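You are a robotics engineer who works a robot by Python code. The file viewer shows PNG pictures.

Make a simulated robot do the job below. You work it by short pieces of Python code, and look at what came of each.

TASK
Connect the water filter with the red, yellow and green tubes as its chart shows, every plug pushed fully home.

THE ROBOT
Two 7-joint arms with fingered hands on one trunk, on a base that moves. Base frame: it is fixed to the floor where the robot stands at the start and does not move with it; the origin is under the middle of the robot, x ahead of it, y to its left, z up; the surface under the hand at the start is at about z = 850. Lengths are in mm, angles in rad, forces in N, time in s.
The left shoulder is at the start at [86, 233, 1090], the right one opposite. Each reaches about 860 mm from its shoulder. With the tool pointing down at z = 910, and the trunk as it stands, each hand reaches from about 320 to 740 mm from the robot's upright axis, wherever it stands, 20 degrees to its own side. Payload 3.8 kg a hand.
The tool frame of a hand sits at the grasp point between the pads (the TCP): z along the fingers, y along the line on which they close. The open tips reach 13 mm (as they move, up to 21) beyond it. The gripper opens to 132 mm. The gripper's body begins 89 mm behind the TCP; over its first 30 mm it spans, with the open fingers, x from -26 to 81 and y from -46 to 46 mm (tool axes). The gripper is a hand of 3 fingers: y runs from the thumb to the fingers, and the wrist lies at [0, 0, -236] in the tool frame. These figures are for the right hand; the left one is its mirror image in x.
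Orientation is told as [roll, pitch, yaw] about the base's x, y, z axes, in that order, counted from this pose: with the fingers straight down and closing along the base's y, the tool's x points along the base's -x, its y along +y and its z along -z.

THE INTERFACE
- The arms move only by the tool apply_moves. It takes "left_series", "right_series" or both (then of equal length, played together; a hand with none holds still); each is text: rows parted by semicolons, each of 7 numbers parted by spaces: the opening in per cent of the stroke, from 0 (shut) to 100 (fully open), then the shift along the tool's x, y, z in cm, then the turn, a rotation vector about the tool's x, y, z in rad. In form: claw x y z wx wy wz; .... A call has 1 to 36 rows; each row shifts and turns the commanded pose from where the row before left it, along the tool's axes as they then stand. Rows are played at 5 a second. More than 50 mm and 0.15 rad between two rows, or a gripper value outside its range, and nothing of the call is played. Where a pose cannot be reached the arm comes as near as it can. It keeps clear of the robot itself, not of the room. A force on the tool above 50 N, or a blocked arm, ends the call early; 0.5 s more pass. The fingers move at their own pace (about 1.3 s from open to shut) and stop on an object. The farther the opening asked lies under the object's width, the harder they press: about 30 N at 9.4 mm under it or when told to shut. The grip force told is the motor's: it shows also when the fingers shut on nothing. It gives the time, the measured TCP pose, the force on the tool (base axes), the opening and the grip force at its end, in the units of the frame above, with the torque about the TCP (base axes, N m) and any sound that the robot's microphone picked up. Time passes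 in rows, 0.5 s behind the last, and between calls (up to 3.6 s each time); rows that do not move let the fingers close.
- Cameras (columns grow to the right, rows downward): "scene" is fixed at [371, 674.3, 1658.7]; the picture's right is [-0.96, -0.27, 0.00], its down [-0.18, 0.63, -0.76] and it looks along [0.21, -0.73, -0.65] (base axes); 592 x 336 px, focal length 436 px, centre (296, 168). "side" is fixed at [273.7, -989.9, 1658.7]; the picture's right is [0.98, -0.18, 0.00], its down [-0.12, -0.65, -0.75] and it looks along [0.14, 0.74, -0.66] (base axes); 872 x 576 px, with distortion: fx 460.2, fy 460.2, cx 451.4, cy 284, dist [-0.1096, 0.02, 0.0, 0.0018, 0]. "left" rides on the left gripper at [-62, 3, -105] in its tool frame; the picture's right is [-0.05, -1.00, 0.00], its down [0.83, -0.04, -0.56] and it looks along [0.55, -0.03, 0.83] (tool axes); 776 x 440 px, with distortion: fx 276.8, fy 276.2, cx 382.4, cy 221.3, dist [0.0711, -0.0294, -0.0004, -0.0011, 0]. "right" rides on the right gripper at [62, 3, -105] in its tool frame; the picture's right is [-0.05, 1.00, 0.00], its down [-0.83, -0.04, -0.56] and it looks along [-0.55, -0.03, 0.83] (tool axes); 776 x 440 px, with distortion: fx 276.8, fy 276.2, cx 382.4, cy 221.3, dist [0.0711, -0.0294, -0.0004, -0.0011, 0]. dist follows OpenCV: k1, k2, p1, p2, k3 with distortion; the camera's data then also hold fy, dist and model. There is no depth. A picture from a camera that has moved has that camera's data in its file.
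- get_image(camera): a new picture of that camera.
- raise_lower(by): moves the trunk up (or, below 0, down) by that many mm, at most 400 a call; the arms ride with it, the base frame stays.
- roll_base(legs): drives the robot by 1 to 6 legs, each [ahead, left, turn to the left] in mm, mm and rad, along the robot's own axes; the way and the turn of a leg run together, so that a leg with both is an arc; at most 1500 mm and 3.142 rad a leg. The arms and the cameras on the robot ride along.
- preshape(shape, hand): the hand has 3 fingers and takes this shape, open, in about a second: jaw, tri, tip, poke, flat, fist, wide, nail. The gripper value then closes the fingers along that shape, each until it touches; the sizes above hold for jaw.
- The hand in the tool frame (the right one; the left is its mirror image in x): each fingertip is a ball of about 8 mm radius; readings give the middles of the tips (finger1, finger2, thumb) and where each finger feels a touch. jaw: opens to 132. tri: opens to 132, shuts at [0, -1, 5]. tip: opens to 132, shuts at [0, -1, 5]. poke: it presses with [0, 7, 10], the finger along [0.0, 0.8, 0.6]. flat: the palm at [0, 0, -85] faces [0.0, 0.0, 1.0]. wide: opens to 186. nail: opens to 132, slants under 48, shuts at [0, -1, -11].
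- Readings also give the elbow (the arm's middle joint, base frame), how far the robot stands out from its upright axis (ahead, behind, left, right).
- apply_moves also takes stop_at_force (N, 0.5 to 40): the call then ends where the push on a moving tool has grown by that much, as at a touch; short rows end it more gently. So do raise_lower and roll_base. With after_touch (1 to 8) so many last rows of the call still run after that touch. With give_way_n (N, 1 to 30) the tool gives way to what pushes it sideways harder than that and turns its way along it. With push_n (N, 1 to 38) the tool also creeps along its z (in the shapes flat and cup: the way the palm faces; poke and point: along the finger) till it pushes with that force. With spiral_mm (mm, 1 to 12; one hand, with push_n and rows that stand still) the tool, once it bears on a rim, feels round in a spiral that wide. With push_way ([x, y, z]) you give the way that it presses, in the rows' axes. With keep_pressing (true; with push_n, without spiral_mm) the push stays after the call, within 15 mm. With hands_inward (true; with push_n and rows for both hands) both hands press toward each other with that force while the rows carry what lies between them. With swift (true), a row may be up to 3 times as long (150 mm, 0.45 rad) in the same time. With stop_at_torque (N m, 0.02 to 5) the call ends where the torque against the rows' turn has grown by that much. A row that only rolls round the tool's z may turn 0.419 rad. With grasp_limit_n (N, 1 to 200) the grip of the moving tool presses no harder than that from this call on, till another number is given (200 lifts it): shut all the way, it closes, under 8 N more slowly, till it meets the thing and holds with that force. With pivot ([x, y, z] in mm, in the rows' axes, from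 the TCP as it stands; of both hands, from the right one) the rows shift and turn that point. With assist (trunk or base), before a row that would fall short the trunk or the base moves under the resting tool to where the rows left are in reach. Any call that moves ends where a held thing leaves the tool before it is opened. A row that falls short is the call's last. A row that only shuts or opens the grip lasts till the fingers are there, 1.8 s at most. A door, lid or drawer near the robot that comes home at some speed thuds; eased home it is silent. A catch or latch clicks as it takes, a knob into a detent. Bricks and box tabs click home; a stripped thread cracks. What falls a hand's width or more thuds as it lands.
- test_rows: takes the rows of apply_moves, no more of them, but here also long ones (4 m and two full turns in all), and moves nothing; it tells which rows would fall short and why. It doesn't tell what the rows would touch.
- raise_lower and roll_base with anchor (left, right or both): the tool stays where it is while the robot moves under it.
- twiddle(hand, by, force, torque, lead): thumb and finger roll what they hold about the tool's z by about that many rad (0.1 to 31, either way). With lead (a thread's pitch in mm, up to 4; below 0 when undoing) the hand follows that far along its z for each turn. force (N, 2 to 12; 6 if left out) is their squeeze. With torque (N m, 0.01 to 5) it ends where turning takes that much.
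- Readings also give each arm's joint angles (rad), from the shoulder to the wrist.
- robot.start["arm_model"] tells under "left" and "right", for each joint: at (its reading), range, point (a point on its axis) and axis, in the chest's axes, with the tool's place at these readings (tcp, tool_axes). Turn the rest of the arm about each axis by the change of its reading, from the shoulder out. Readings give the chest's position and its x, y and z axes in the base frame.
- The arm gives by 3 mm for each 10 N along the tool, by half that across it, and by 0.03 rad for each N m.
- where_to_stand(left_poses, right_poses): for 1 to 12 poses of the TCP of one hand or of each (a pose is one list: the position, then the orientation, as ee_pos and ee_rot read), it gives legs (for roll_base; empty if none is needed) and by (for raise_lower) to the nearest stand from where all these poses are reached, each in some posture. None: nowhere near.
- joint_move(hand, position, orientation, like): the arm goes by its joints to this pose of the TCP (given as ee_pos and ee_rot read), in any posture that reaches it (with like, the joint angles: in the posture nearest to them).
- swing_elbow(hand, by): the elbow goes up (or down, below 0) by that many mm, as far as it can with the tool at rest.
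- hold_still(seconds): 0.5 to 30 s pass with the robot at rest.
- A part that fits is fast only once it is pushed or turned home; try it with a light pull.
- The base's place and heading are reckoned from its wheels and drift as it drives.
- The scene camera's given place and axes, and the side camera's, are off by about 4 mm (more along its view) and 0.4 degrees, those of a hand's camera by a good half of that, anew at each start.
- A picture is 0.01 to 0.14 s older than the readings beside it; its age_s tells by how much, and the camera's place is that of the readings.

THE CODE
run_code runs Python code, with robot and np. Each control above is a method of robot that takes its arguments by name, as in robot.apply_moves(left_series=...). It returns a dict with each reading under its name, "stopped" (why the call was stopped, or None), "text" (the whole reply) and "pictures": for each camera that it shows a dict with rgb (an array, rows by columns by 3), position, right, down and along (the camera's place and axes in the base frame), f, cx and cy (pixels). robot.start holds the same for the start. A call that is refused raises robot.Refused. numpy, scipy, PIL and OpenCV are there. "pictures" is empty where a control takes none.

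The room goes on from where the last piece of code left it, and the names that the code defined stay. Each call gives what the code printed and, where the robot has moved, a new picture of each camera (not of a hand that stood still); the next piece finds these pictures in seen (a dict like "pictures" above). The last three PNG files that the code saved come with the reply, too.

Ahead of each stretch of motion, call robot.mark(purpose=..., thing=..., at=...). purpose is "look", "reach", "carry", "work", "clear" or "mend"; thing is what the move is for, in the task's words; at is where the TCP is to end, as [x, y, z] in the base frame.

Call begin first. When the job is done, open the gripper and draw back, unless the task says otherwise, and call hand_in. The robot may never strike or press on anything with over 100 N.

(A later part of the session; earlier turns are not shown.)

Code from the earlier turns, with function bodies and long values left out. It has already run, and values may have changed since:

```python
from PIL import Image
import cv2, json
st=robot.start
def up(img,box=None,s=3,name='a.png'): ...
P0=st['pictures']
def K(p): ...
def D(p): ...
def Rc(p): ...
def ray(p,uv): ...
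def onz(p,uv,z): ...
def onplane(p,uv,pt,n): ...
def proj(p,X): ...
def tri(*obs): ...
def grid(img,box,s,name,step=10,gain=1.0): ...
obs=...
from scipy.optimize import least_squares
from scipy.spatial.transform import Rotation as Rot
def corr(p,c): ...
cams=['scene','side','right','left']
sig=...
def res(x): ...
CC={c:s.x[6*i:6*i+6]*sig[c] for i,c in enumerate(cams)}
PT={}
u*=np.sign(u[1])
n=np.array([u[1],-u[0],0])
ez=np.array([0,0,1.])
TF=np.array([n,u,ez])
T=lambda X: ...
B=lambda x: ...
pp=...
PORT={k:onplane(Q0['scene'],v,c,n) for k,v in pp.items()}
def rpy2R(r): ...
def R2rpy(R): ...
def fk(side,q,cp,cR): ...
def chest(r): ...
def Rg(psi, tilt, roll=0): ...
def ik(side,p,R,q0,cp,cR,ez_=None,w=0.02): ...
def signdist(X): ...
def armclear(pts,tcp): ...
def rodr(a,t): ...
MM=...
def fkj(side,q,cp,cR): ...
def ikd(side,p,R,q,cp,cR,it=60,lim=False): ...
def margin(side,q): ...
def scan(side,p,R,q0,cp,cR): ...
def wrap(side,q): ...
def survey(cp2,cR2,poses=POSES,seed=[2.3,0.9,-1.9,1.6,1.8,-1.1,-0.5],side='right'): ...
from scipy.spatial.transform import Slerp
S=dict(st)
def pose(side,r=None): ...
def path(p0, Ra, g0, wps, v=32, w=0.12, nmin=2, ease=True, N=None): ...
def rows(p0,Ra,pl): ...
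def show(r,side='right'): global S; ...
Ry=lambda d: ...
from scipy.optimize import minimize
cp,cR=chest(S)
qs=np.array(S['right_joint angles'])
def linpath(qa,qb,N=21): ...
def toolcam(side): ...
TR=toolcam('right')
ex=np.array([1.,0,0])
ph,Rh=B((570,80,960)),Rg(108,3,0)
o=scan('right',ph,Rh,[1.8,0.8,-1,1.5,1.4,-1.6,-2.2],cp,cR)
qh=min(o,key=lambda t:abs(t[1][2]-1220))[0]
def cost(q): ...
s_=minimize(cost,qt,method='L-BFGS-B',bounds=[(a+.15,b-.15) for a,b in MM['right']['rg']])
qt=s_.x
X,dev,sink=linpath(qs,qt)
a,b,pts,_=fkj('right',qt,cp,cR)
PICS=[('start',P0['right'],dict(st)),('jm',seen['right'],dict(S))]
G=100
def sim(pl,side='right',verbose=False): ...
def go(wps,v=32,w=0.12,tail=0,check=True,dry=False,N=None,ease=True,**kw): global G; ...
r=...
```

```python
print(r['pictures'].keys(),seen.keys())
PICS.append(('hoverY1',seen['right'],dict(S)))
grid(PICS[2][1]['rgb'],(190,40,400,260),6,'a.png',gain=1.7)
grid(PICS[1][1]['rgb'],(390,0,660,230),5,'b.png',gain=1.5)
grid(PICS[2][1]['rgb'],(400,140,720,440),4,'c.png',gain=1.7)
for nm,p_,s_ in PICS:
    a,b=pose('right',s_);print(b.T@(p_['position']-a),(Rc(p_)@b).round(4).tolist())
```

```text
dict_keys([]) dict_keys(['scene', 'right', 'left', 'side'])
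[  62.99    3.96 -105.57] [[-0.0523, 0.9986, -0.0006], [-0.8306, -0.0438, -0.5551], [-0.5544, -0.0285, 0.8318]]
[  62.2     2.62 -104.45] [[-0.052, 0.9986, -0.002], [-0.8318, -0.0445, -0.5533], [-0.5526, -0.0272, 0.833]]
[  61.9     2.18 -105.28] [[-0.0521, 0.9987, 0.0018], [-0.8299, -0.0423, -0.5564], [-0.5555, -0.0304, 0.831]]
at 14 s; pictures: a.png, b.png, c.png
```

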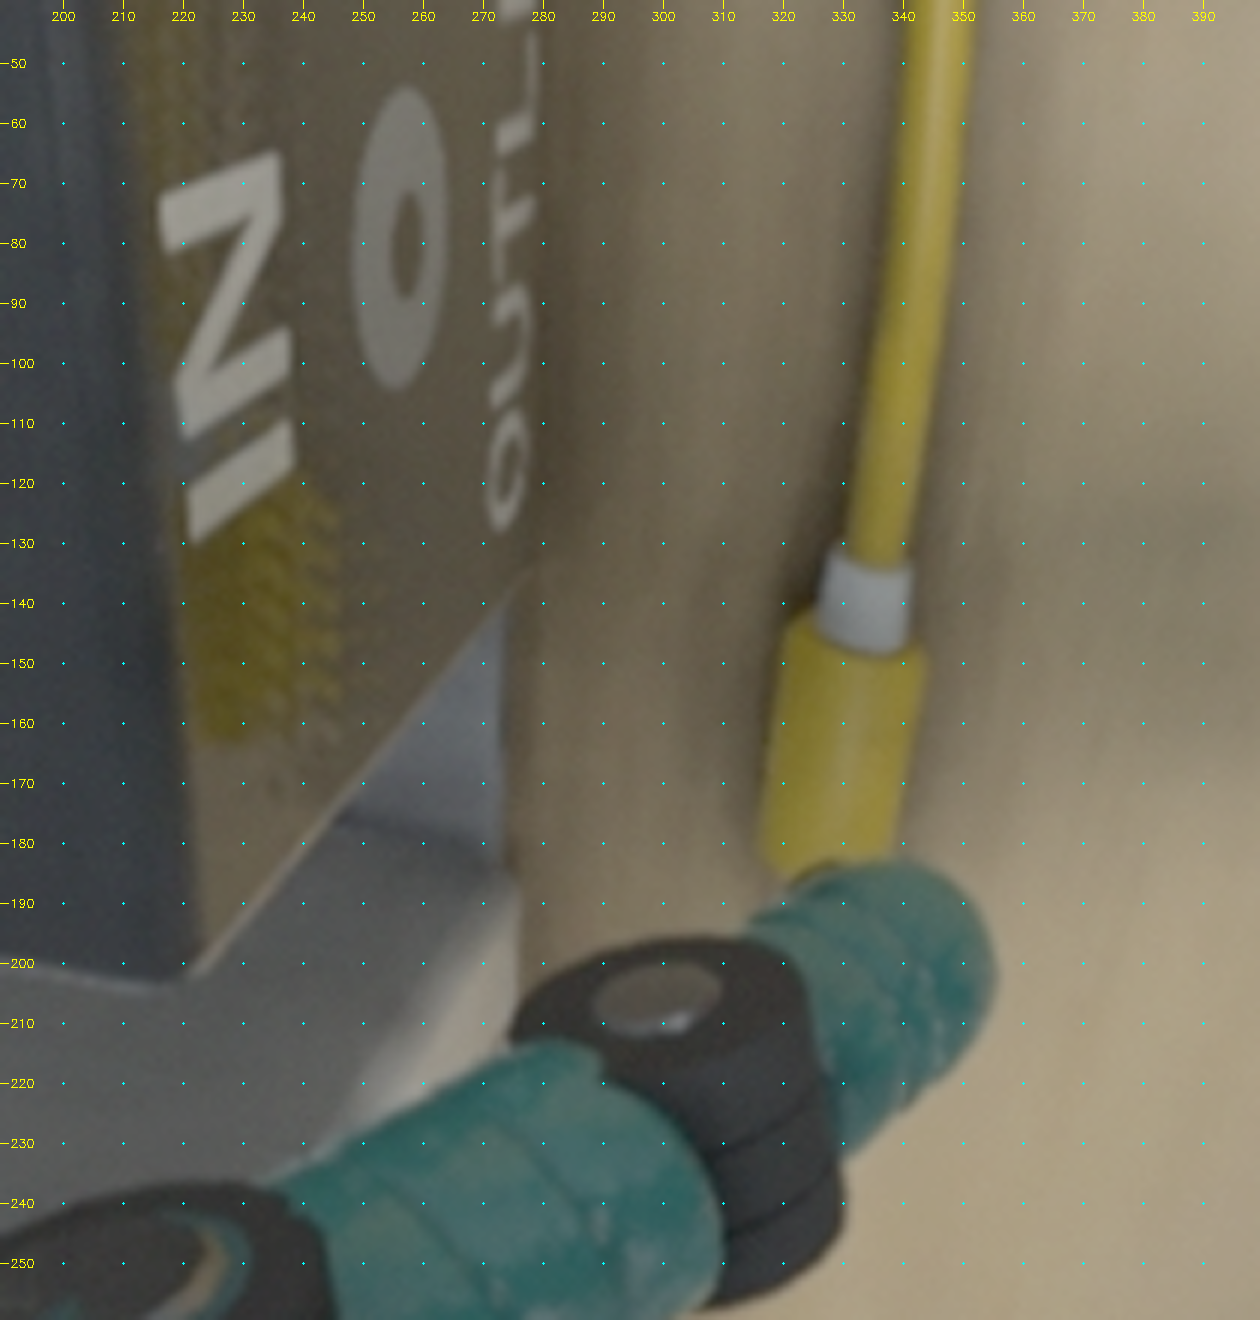

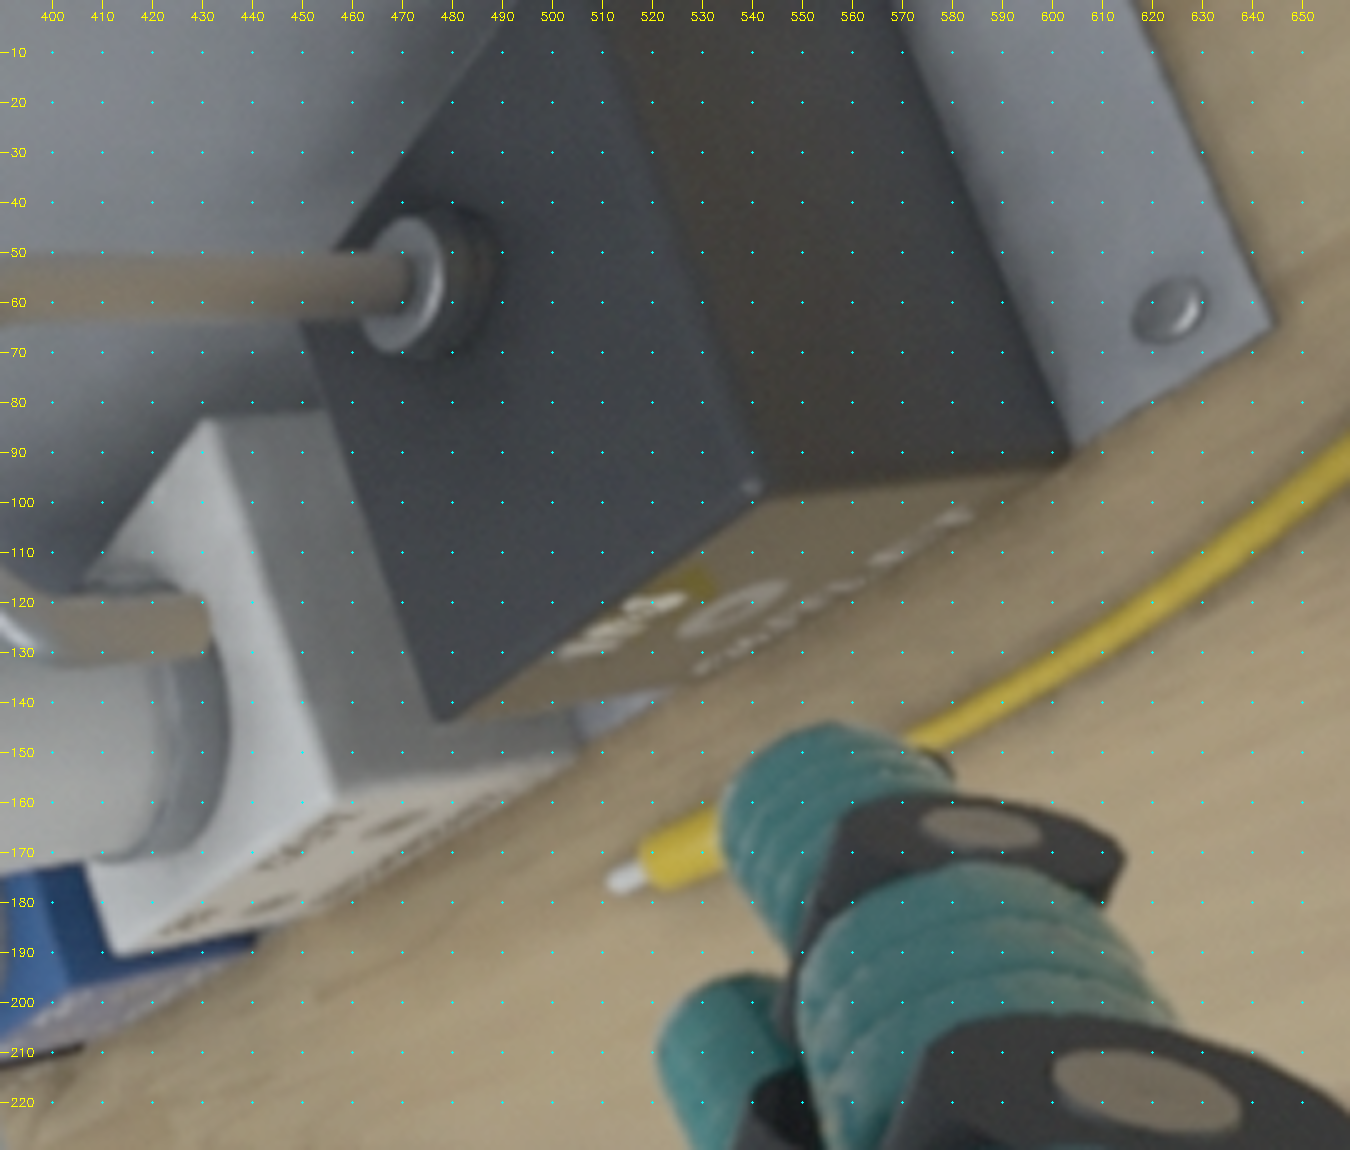

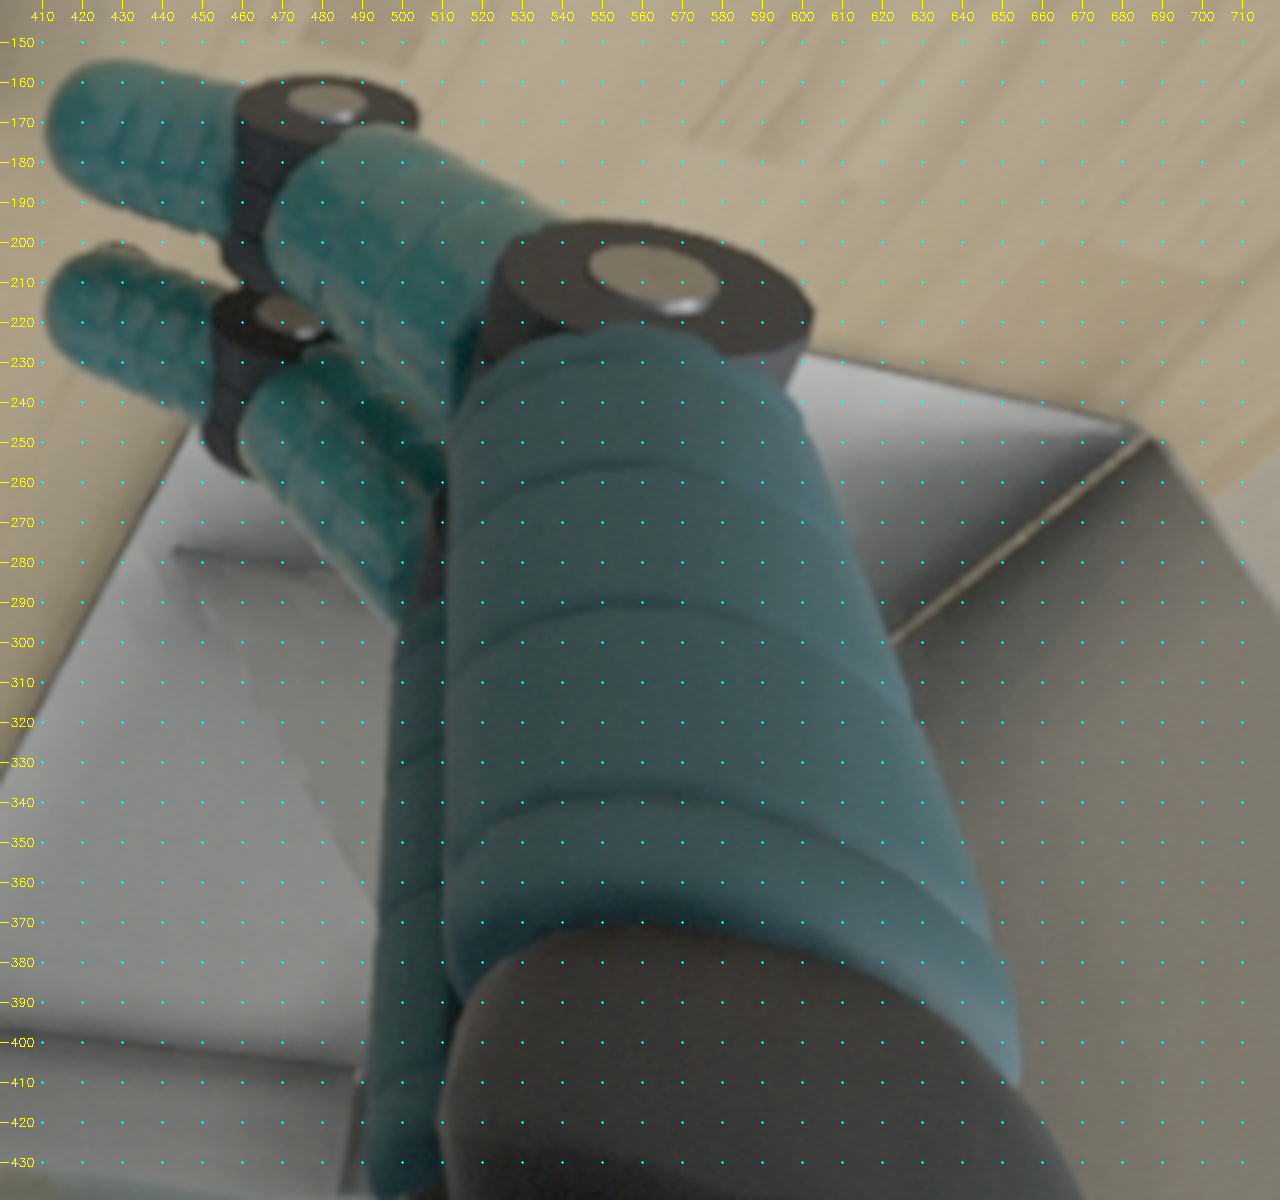

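```python
IM={'scene':P0['scene'],'side':P0['side'],'right':P0['right'],'left':P0['left'],'jm':PICS[1][1],'h1':PICS[2][1]}
CAMOF={'scene':'scene','side':'side','right':'right','left':'left','jm':'right','h1':'right'}
STAND={k:0 for k in IM}
def add(img,**kw):
    for k,v in kw.items(): obs.setdefault(k,{})[img]=v
add('jm',out_top_fr=(541,98),out_top_fl=(477,143.5),sed_top_fr=(456.5,159.5),sed_top_fl=(413,190.5),outlet_in=(536,121.5),screw_fr=(623.3,61.7),tapbase=(470.5,56.5),Y1tip=(512.5,176),sed_out=(469.3,164),sed_in=(443,180.5))
add('h1',outlet_in=(256,80.3),out_top_fl=(221.5,203.5),Y1collar=(333.6,138.5))
add('scene',sed_out=pp['sed_out'],sed_in=pp['sed_in'],car_in=pp['car_in'],car_out=pp['car_out'],pump_out=pp['pump_out'])
TRn=dict(TR);TRn['position']=np.array([62.,3,-105])
a_=np.array([[-0.0521,0.9986,0],[-0.8306,-0.0435,-0.555],[-0.5542,-0.0287,0.8319]]);U,_,Vt=np.linalg.svd(a_);TRn['right'],TRn['down'],TRn['along']=U@Vt
TIPS=[((12.1,22.1,3.8),(429.5,172.5)),((-11.9,22.0,4.1),(427,217)),((0.2,-19.9,2.7),(337.5,201))]
print(proj(corr(TRn,CC['right']),[t[0] for t in TIPS]),proj(TRn,[t[0] for t in TIPS]))
FACE=['outlet_in','sed_out','sed_in','car_in','car_out','pump_out']
def standT(p,d):
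    q=dict(p);R=rodr(ez,d[2]);c0=np.array([650.,100,0])
    q['position']=R@(p['position']-c0)+c0+np.array([d[0],d[1],0])
    for k in ['right','down','along']:q[k]=R@p[k]
    return q
def BA():
    global CC,PT,QQ,SD
    keys=[k for k in obs if len(obs[k])>1 or k in FACE];ims=list(IM);hands=[i for i in ims if CAMOF[i] in('right','left')];ns=max(STAND.values())
    X0=np.array([PT.get(k,PORT.get(k)) if (k in PT or k in PORT) else tri(*[(IM[c],uv) for c,uv in obs[k].items()])[0] for k in keys])
    nh=24+6*len(hands);ne=nh+3*ns
    def unpack(x):
        C={c:x[6*i:6*i+6]*sig[c] for i,c in enumerate(cams)};Q={}
        SD=[np.zeros(3)]+[x[nh+3*j:nh+3*j+3]*[15,15,0.02] for j in range(ns)]
        for i in ims:
            q=corr(IM[i],C[CAMOF[i]])
            if i in hands:
                j=24+6*hands.index(i);q=standT(corr(q,x[j:j+6]*[.5,.5,.5,.0015,.0015,.0015]),SD[STAND[i]])
            Q[i]=q
        return C,Q,SD,x[ne:].reshape(-1,3)
    IDX={i:[j for j,k in enumerate(keys) if i in obs[k]] for i in ims};UV={i:np.array([obs[keys[j]][i] for j in IDX[i]]) for i in ims}
    fi=[keys.index(k) for k in FACE];pi_=[i for i,k in enumerate(keys) if 'collar' in k or k.endswith('tip')];ci=[i for i,k in enumerate(keys) if '_top_f' in k]
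    def res(x):
        C,Q,SD,X=unpack(x);r=[x[:ne]]
        for i in ims:
            if IDX[i]:r.append(((proj(Q[i],X[IDX[i]])-UV[i])/0.6).ravel())
        r.append((X[pi_,2]-X[pi_,2].mean())/1.0);r.append((X[fi,2]-X[fi,2].mean())/0.2)
        Y=X[fi+ci,:2]-X[fi+ci,:2].mean(0);nn=np.linalg.svd(Y)[2][1];nn=nn*np.sign(nn[0]);r.append(Y@nn/np.r_[[0.2]*len(fi),[1.0]*len(ci)])
        r.append(((proj(corr(TRn,C['right']),[t[0] for t in TIPS])-[t[1] for t in TIPS])/2.0).ravel())
        return np.concatenate(r)
    s=least_squares(res,np.r_[np.zeros(ne),X0.ravel()],loss='soft_l1',max_nfev=25)
    CC,QQ,SD,X=unpack(s.x);PT=dict(zip(keys,X));print('cost',s.cost,'right',CC['right'][:3],CC['right'][3:]*1000,'stands',[(d*[1,1,1000]) for d in SD[1:]])
    for k in FACE: print(k,T(PT[k]),{i:(proj(QQ[i],PT[k])[0]-obs[k][i]).round(1).tolist() for i in obs[k]})
BA()
for k in PT:
    if k not in FACE:print(k,T(PT[k]))
print(proj(corr(TRn,CC['right']),[t[0] for t in TIPS]))
```

```text
[[429.2  172.33]
 [426.69 218.89]
 [334.68 202.52]] [[433.56 174.7 ]
 [430.61 221.33]
 [338.57 204.75]]
cost 27.952474531239133 right [ 1.15  0.5  -0.98] [-9.47  0.52  1.95] stands []
outlet_in [633.62  67.75 894.57] {'scene': [-0.1, -0.1], 'right': [0.1, 0.0], 'jm': [-0.2, -0.8], 'h1': [0.2, 0.0]}
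sed_out [633.37 168.5  894.56] {'jm': [-0.1, -0.4], 'scene': [-0.1, 0.0]}
sed_in [633.25 230.48 894.59] {'jm': [0.3, -0.2], 'scene': [-0.4, 0.2]}
car_in [632.93 381.   894.57] {'scene': [-0.1, -0.1]}
car_out [633.05 320.21 894.56] {'scene': [-0.3, -0.3]}
pump_out [632.71 478.48 894.56] {'scene': [-0.1, -0.1]}
R1collar [354.37 -12.91 859.83]
R1tip [309.72  -9.83 859.49]
R2collar [761.89 -46.16 859.7 ]
R2tip [807.64 -48.78 859.37]
G1collar [ 475.47 -101.18  860.9 ]
G1tip [474.63 -54.03 858.55]
G2collar [ 478.39 -508.37  860.25]
G2tip [ 479.56 -554.34  859.3 ]
Y1collar [600.33  98.28 859.69]
Y1tip [599.75 143.61 859.26]
Y2collar [ 598.23 -310.18  859.97]
Y2tip [ 597.64 -356.62  859.2 ]
ring [ 538.22 -177.94  871.46]
pulley [ 387.17 -115.24  884.79]
nut1 [ 387.83 -286.28  918.07]
out_top_fr [634.07  29.99 934.55]
out_top_fl [633.62 105.35 935.09]
out_top_br [729.97  28.82 937.3 ]
tapbase [703.38  68.03 946.46]
plate_fr [638.72   2.03 851.09]
screw_fr [648.03  10.46 855.32]
screw_br [748.64   9.99 856.71]
sign_base_br [491.6  118.81 853.04]
sign_base_fr [301.72 117.64 854.95]
sed_top_fr [633.31 143.16 933.98]
sed_top_fl [633.14 255.37 935.63]
car_top_fr [632.86 293.93 933.81]
car_top_fl [632.7  406.24 936.32]
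pump_top_fr [632.94 439.36 935.52]
pump_top_fl [632.96 515.99 936.13]
[[430.28 171.11]
 [427.68 217.57]
 [336.13 201.22]]
at 14 s; pictures: none, as the robot has not moved
```

```python
TC=lambda: corr(TRn,CC['right'])
for uv,x in [((299,206),9),((203,250),11),((481,164),21),((562,208),23)]: print(uv,onplane(TC(),uv,[x,0,0],ex))
def circ(c,d,r,N=40):
    d=d/np.linalg.norm(d);a=np.cross(d,[0.1,0.2,1.]);a/=np.linalg.norm(a);b=np.cross(d,a);t=np.linspace(0,2*np.pi,N)
    return c+r*(np.outer(np.cos(t),a)+np.outer(np.sin(t),b))
PL=dict(Lb=29.,rb=7.,Ls=13.5,rs=3.2,Lc=8.,rc=4.4)
def plugcircs(f,d):
    # f: centre of body's front face, d: heading
    return [circ(f+d*s_,d,r_) for s_,r_ in [(PL['Ls'],PL['rs']),(0,PL['rs']),(0,PL['rb']),(-PL['Lb'],PL['rb']),(-PL['Lb'],PL['rc']),(-PL['Lb']-PL['Lc'],PL['rc'])]]
def over(img,cam,curves,box,s,name,gain=1.6,step=10):
    im=grid(img,box,s,None,step=step,gain=gain)
    for c_ in curves:
        uv=(proj(cam,c_)-box[:2]+.5)*s
        cv2.polylines(im,[(uv*16).astype(np.int32)],False,(255,0,255),1,cv2.LINE_AA,4)
    Image.fromarray(im).save(name)
over(IM['h1']['rgb'],QQ['h1'],plugcircs(B((600,131,859.5)),u)+[circ(PT['outlet_in'],n,9),circ(PT['outlet_in'],n,3.5)],(230,40,370,210),7,'a.png')
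over(IM['left']['rgb'],QQ['left'],plugcircs(B((474.9,-67.5,859.5)),u)+plugcircs(B((322,-10.5,859.5)),B((-1,0.07,0))),(440,190,640,320),7,'b.png')
over(IM['jm']['rgb'],QQ['jm'],plugcircs(B((600,131,859.5)),u),(490,140,570,200),10,'c.png')
```

```text
(299, 206) [  9.   -30.27 -15.17]
(203, 250) [ 11.   -51.23 -41.82]
(481, 164) [ 21.    37.36 -12.15]
(562, 208) [ 23.    46.73 -46.38]
at 14 s; pictures: a.png, b.png, c.png
```

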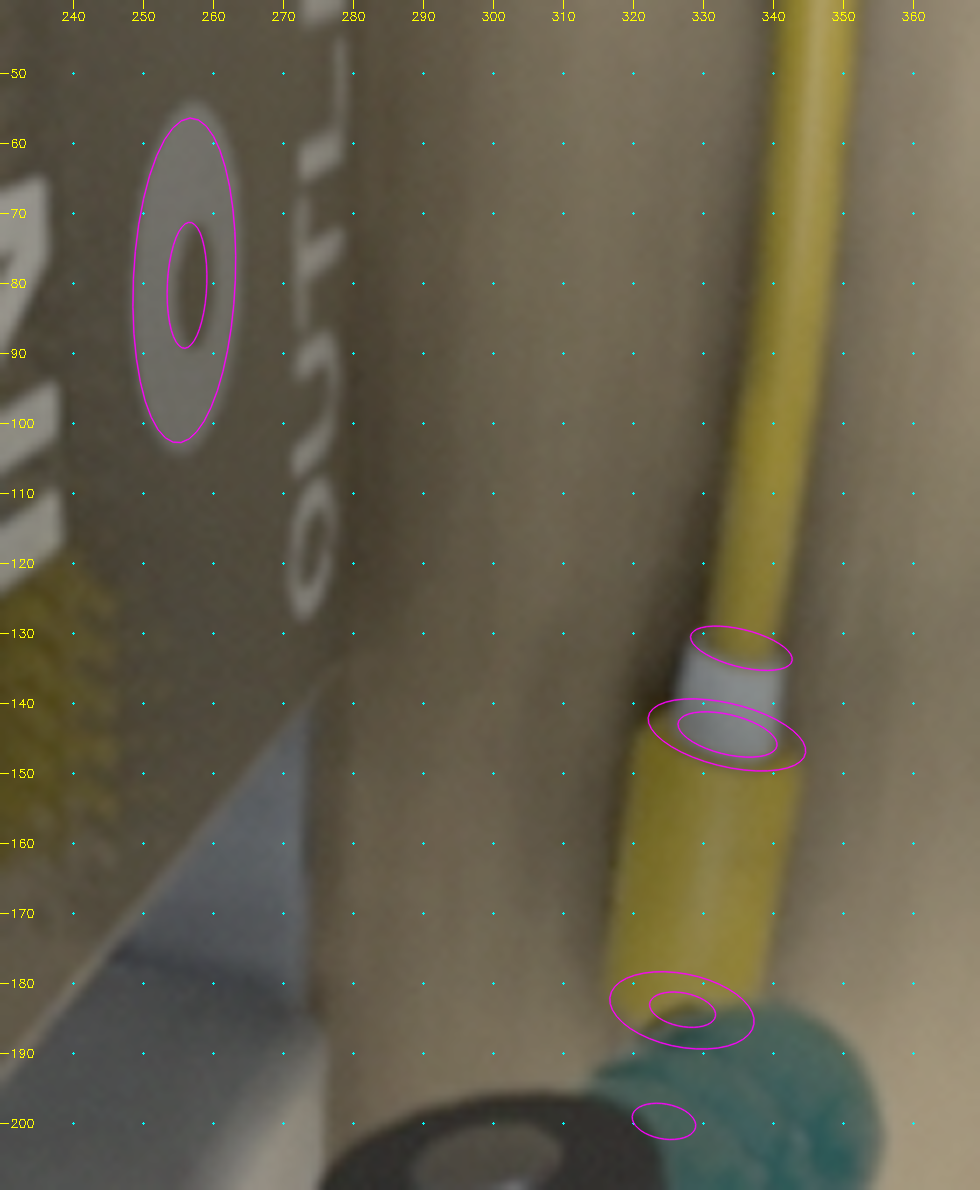

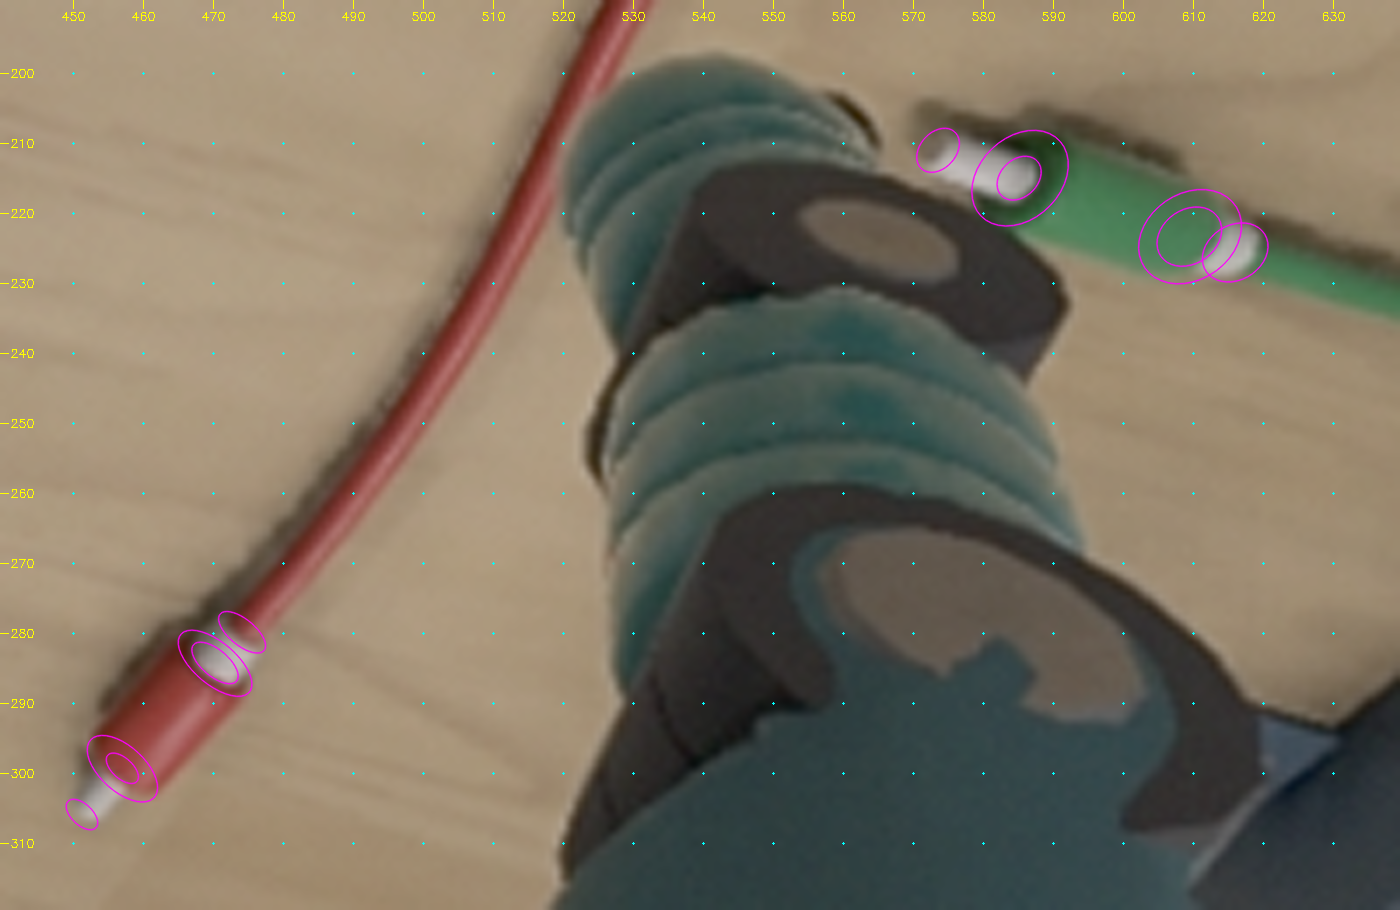

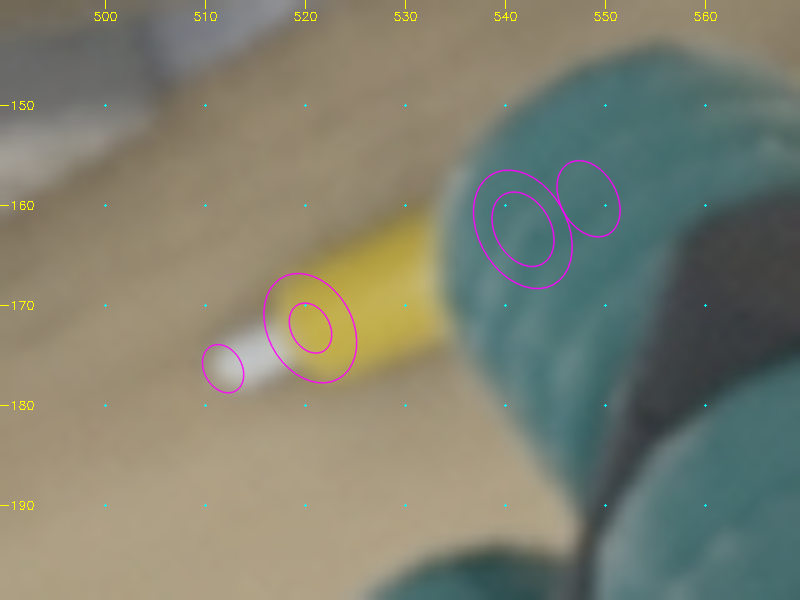

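```python
PL.update(Lb=28.,Ls=13.,Lc=7.5)
Rq=Rg(111,0,-4);print(TF@Rq[:,2])
r=go([(B((595,107.5,900)),Rq,22.5),(B((599,108.8,874)),Rq,22.5)],v=12,w=0.05,stop_at_force=5)
```

```text
[ 0.07  0.02 -1.  ]
sim: rows 8 err 0.0 clr 91 margin 0.63 q [ 2.23  0.76 -1.74  1.31  1.88 -1.29 -2.25] elbow [ 462. -164. 1170.]
t 17.3 stopped None | T [599.8 109.6 873.1] psi 111.1 tilt 0.3 F [ 0.5  0.1 -0.1] tq [-0.01, 0.01, 0.02] w 29.8 ff 0.1
 q [2.231, 0.759, -1.745, 1.307, 1.883, -1.279, -2.258] elbow [ 461. -164. 1168.] clr [235.  91. 100.] chest [39.4, 0.4, 1080.4] base [-2.9, 1.1, -0.001]
 > right_shape: tip
 > right_fingertips: [[11.8, 23.2, 5.1], [-12.1, 23.1, 4.8], [0.5, -23.5, 3.4]]
 > right joints allow a turn about the tool's z of: [5.585, -0.698]
at 17 s; pictures: scene, right, side
```

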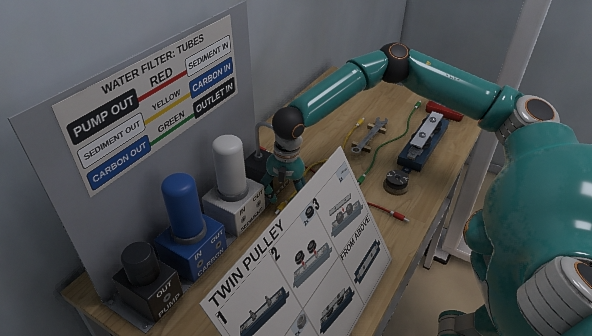

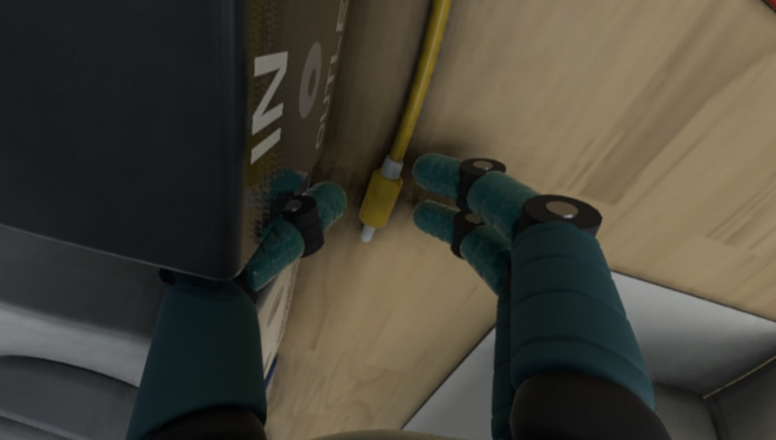

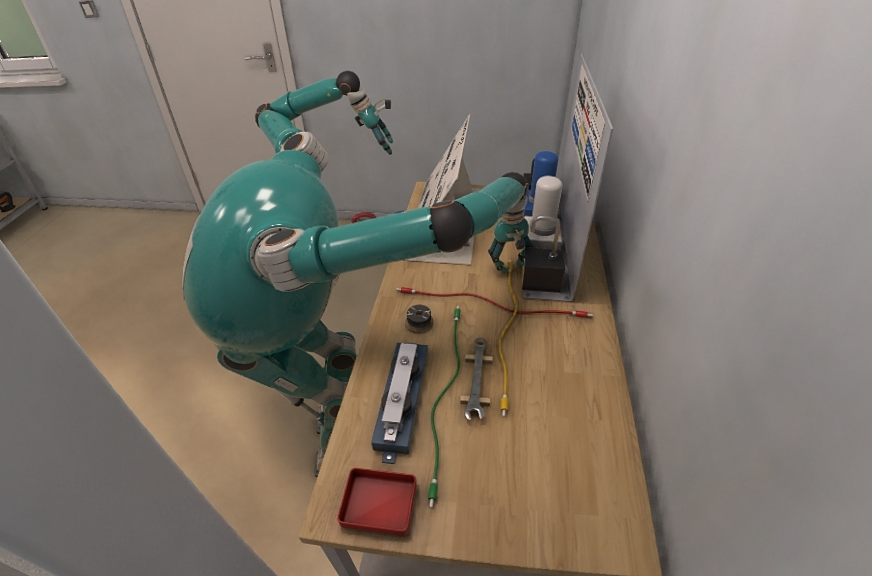

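```python
PICS.append(('h2',seen['right'],dict(S)))
r=go([(B((599.3,108.6,863)),Rq,22.5)],N=5,ease=False,stop_at_force=2)
```

```text
sim: rows 5 err 0.0 clr 91 margin 0.74 q [ 2.21  0.75 -1.75  1.31  1.87 -1.26 -2.25] elbow [ 463. -163. 1166.]
t 19.0 stopped stopped in row 5 (right hand): the force on the tool changed by as much as was asked; the commanded pose now lies on the row's line, as far along as the tool got | T [599.1 109.3 865.9] psi 111.0 tilt -0.1 F [-0.6  0.2 -0.2] tq [0.01, 0.03, -0.04] w 30.2 ff 0.0
 q [2.218, 0.752, -1.745, 1.307, 1.873, -1.278, -2.253] elbow [ 463. -163. 1164.] clr [233.  90. 100.] chest [39.5, 0.3, 1080.4] base [-2.9, 1.1, -0.001]
 > right_shape: tip
 > right_fingertips: [[11.8, 23.2, 5.1], [-12.1, 23.1, 4.8], [0.5, -23.5, 3.4]]
 > right joints allow a turn about the tool's z of: [5.585, -0.698]
 > stopped in row 5 (right hand): the force on the tool changed by as much as was asked; the commanded pose now lies on the row's line, as far along as the tool got
at 19 s; pictures: scene, right, side
```

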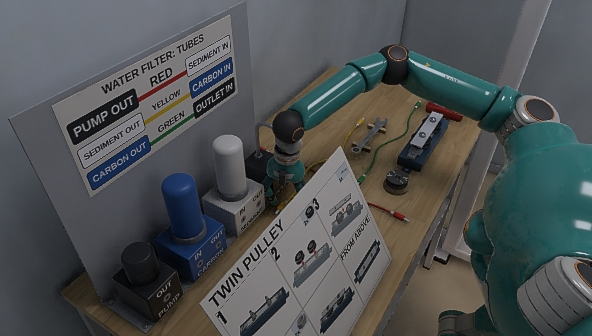

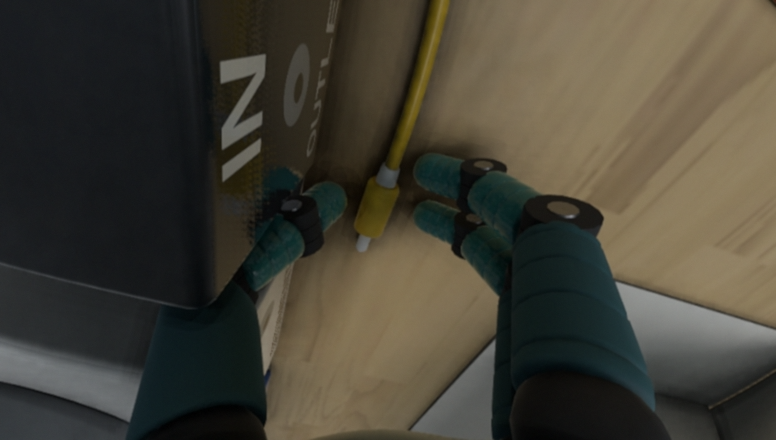

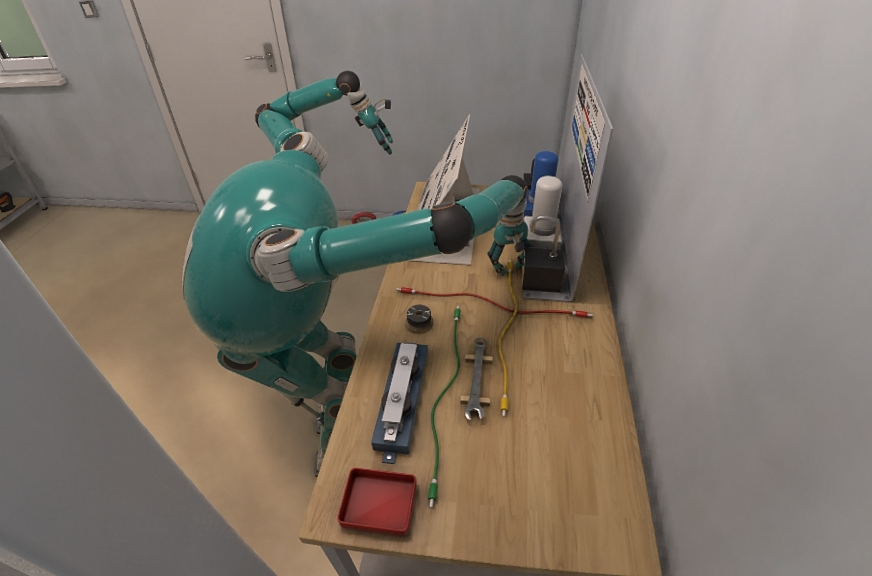

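```python
PICS.append(('h3',seen['right'],dict(S)))
r=robot.apply_moves(right_series='14 0 0 0 0 0 0; 0 0 0 0 0 0 0');G=0;show(r)
pic=robot.get_image(camera='right')['pictures']['right']
grid(pic['rgb'],(300,120,480,280),7,'a.png',gain=1.8)
```

```text
t 20.9 stopped None | T [600.1 109.7 865.4] psi 110.9 tilt -0.1 F [ 0.1 -0.1  2.8] tq [-0.02, 0.03, -0.03] w 5.8 ff 6.7
 q [2.218, 0.75, -1.744, 1.302, 1.874, -1.279, -2.255] elbow [ 463. -163. 1164.] clr [232.  90. 100.] chest [39.4, 0.3, 1080.4] base [-2.9, 1.1, -0.001]
 > right_shape: tip
 > right_fingertips: [[11.3, 6.8, 7.1], [-12.8, 10.3, 4.7], [0.5, -17.8, 4.5]]
 > right_touch: [-, [-11.7, 2.9, 8.8], [-1.0, -9.8, 6.6]]
 > right joints allow a turn about the tool's z of: [5.585, -0.698]
at 21 s; pictures: scene, right, side, a.png
```

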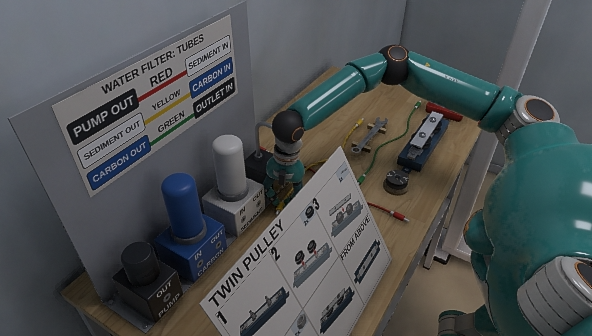

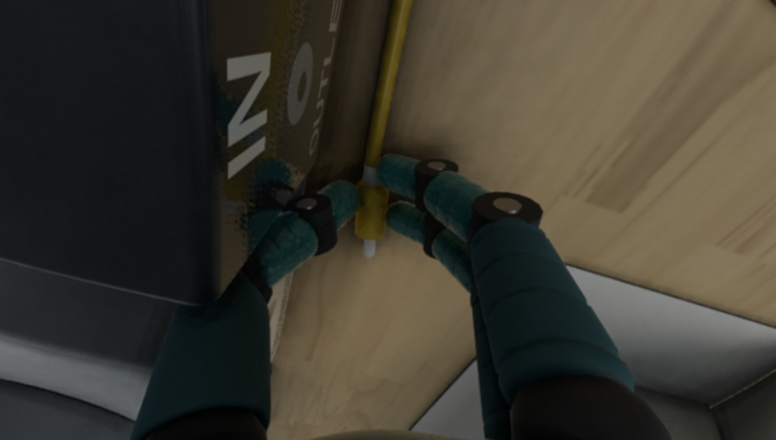

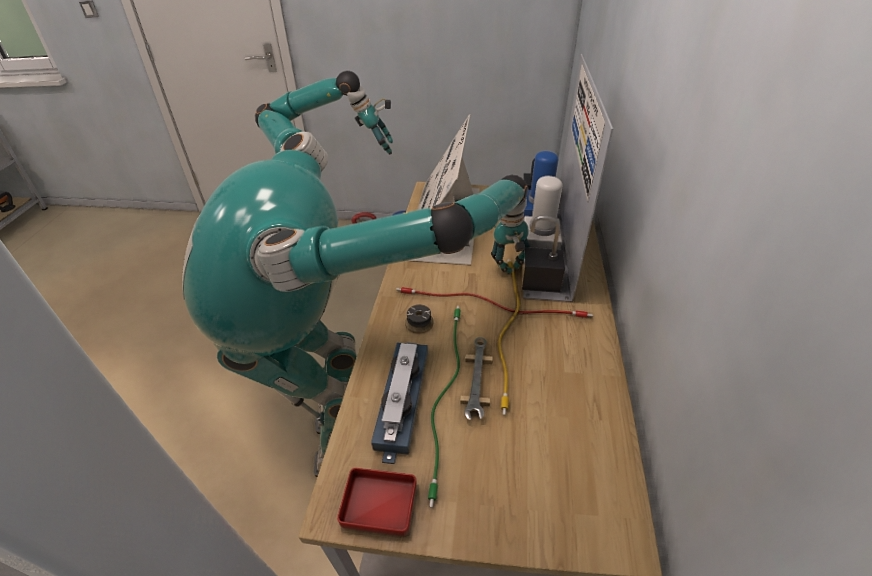

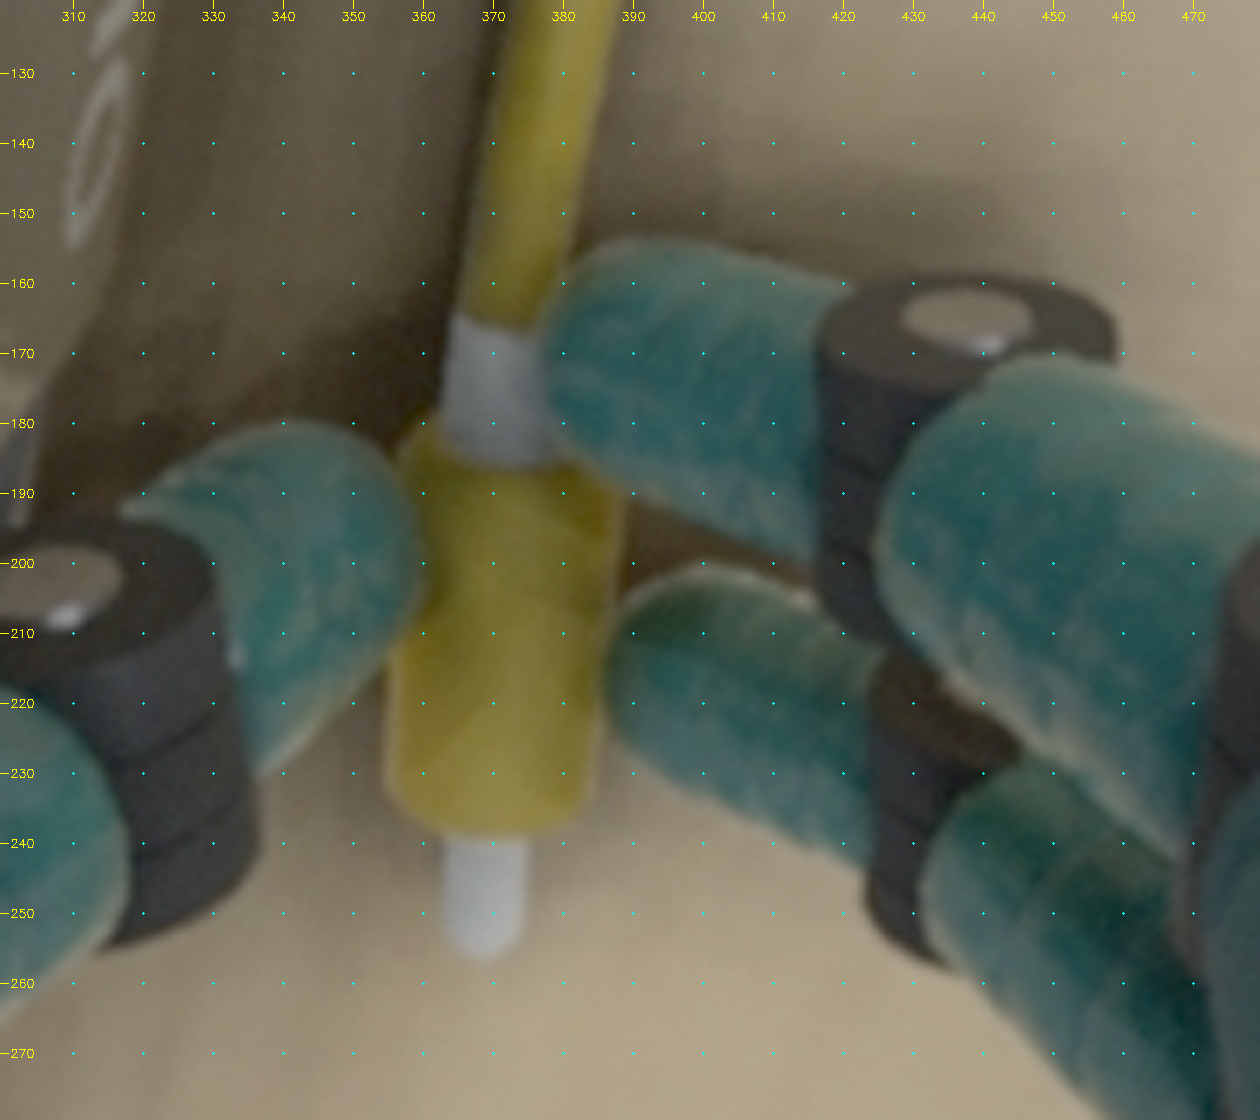

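```python
r=robot.get_image(camera='right');show(r);pic=r['pictures']['right']
def dirv(yaw,pit): return np.array([-np.cos(np.radians(yaw))*np.cos(np.radians(pit)),np.sin(np.radians(yaw))*np.cos(np.radians(pit)),-np.sin(np.radians(pit))])
def silh(cam,f,d):
    # returns key pixels of a plug: tip end, front rim (far), body sides at front and rear, collar ends
    out={}
    for nm,s_,r_ in [('front',0,PL['rb']),('rear',-PL['Lb'],PL['rb']),('col0',-PL['Lb'],PL['rc']),('col1',-PL['Lb']-PL['Lc'],PL['rc'])]:
        out[nm]=proj(cam,circ(f+d*s_,d,r_,120))
    out['tip']=proj(cam,f+d*(PL['Ls']-PL['rs']))[0]
    return out
over(pic['rgb'],TC(),plugcircs(np.array([-23.5,-3.6,7]),dirv(0,0)),(330,140,420,270),9,'a.png',gain=1.8)
```

```text
Traceback (most recent call last):
  File "code25", line 2, in <module>
    r=robot.get_image(camera='right');show(r);pic=r['pictures']['right']
                                      ~~~~^^^
  File "code11", line 29, in show
    S=dict(r);p,R=pose(side);a=TF@(-R[:,0])
                  ~~~~^^^^^^
  File "code11", line 6, in pose
    r=r or S; return np.array(r[side+'_ee_pos'],float),rpy2R(r[side+'_ee_rot'])
                              ~^^^^^^^^^^^^^^^^
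KeyError: 'right_ee_pos'
at 22 s; pictures: none, as the robot has not moved
```

```python
print(r.keys(),r['text']);pic=r['pictures']['right']
r=robot.hold_still(seconds=0.5);show(r)
def dirv(yaw,pit): return np.array([-np.cos(np.radians(yaw))*np.cos(np.radians(pit)),np.sin(np.radians(yaw))*np.cos(np.radians(pit)),-np.sin(np.radians(pit))])
over(pic['rgb'],TC(),plugcircs(np.array([-23.5,-3.6,7]),dirv(0,0)),(330,140,420,270),9,'a.png',gain=1.8)
```

```text
dict_keys(['stopped', 'text', 'taken', 'pictures']) taken
t 22.3 stopped None | T [599.5 110.1 869.7] psi 111.1 tilt 0.1 F [-0.1  0.5  8.5] tq [0.02, -0.02, -0.01] w 2.7 ff 5.1
 q [2.224, 0.752, -1.74, 1.302, 1.874, -1.281, -2.257] elbow [ 461. -161. 1166.] clr [233.  90.  99.] chest [39.0, 0.4, 1080.4] base [-2.9, 1.1, -0.001]
 > right_shape: tip
 > right_fingertips: [[12.2, -1.6, 3.5], [-11.8, 5.8, 4.5], [-0.4, -9.3, 2.3]]
 > right_touch: [-, [-8.9, 3.3, 10.5], [0.6, -6.3, 6.9]]
at 22 s; pictures: scene, right, side, a.png
```

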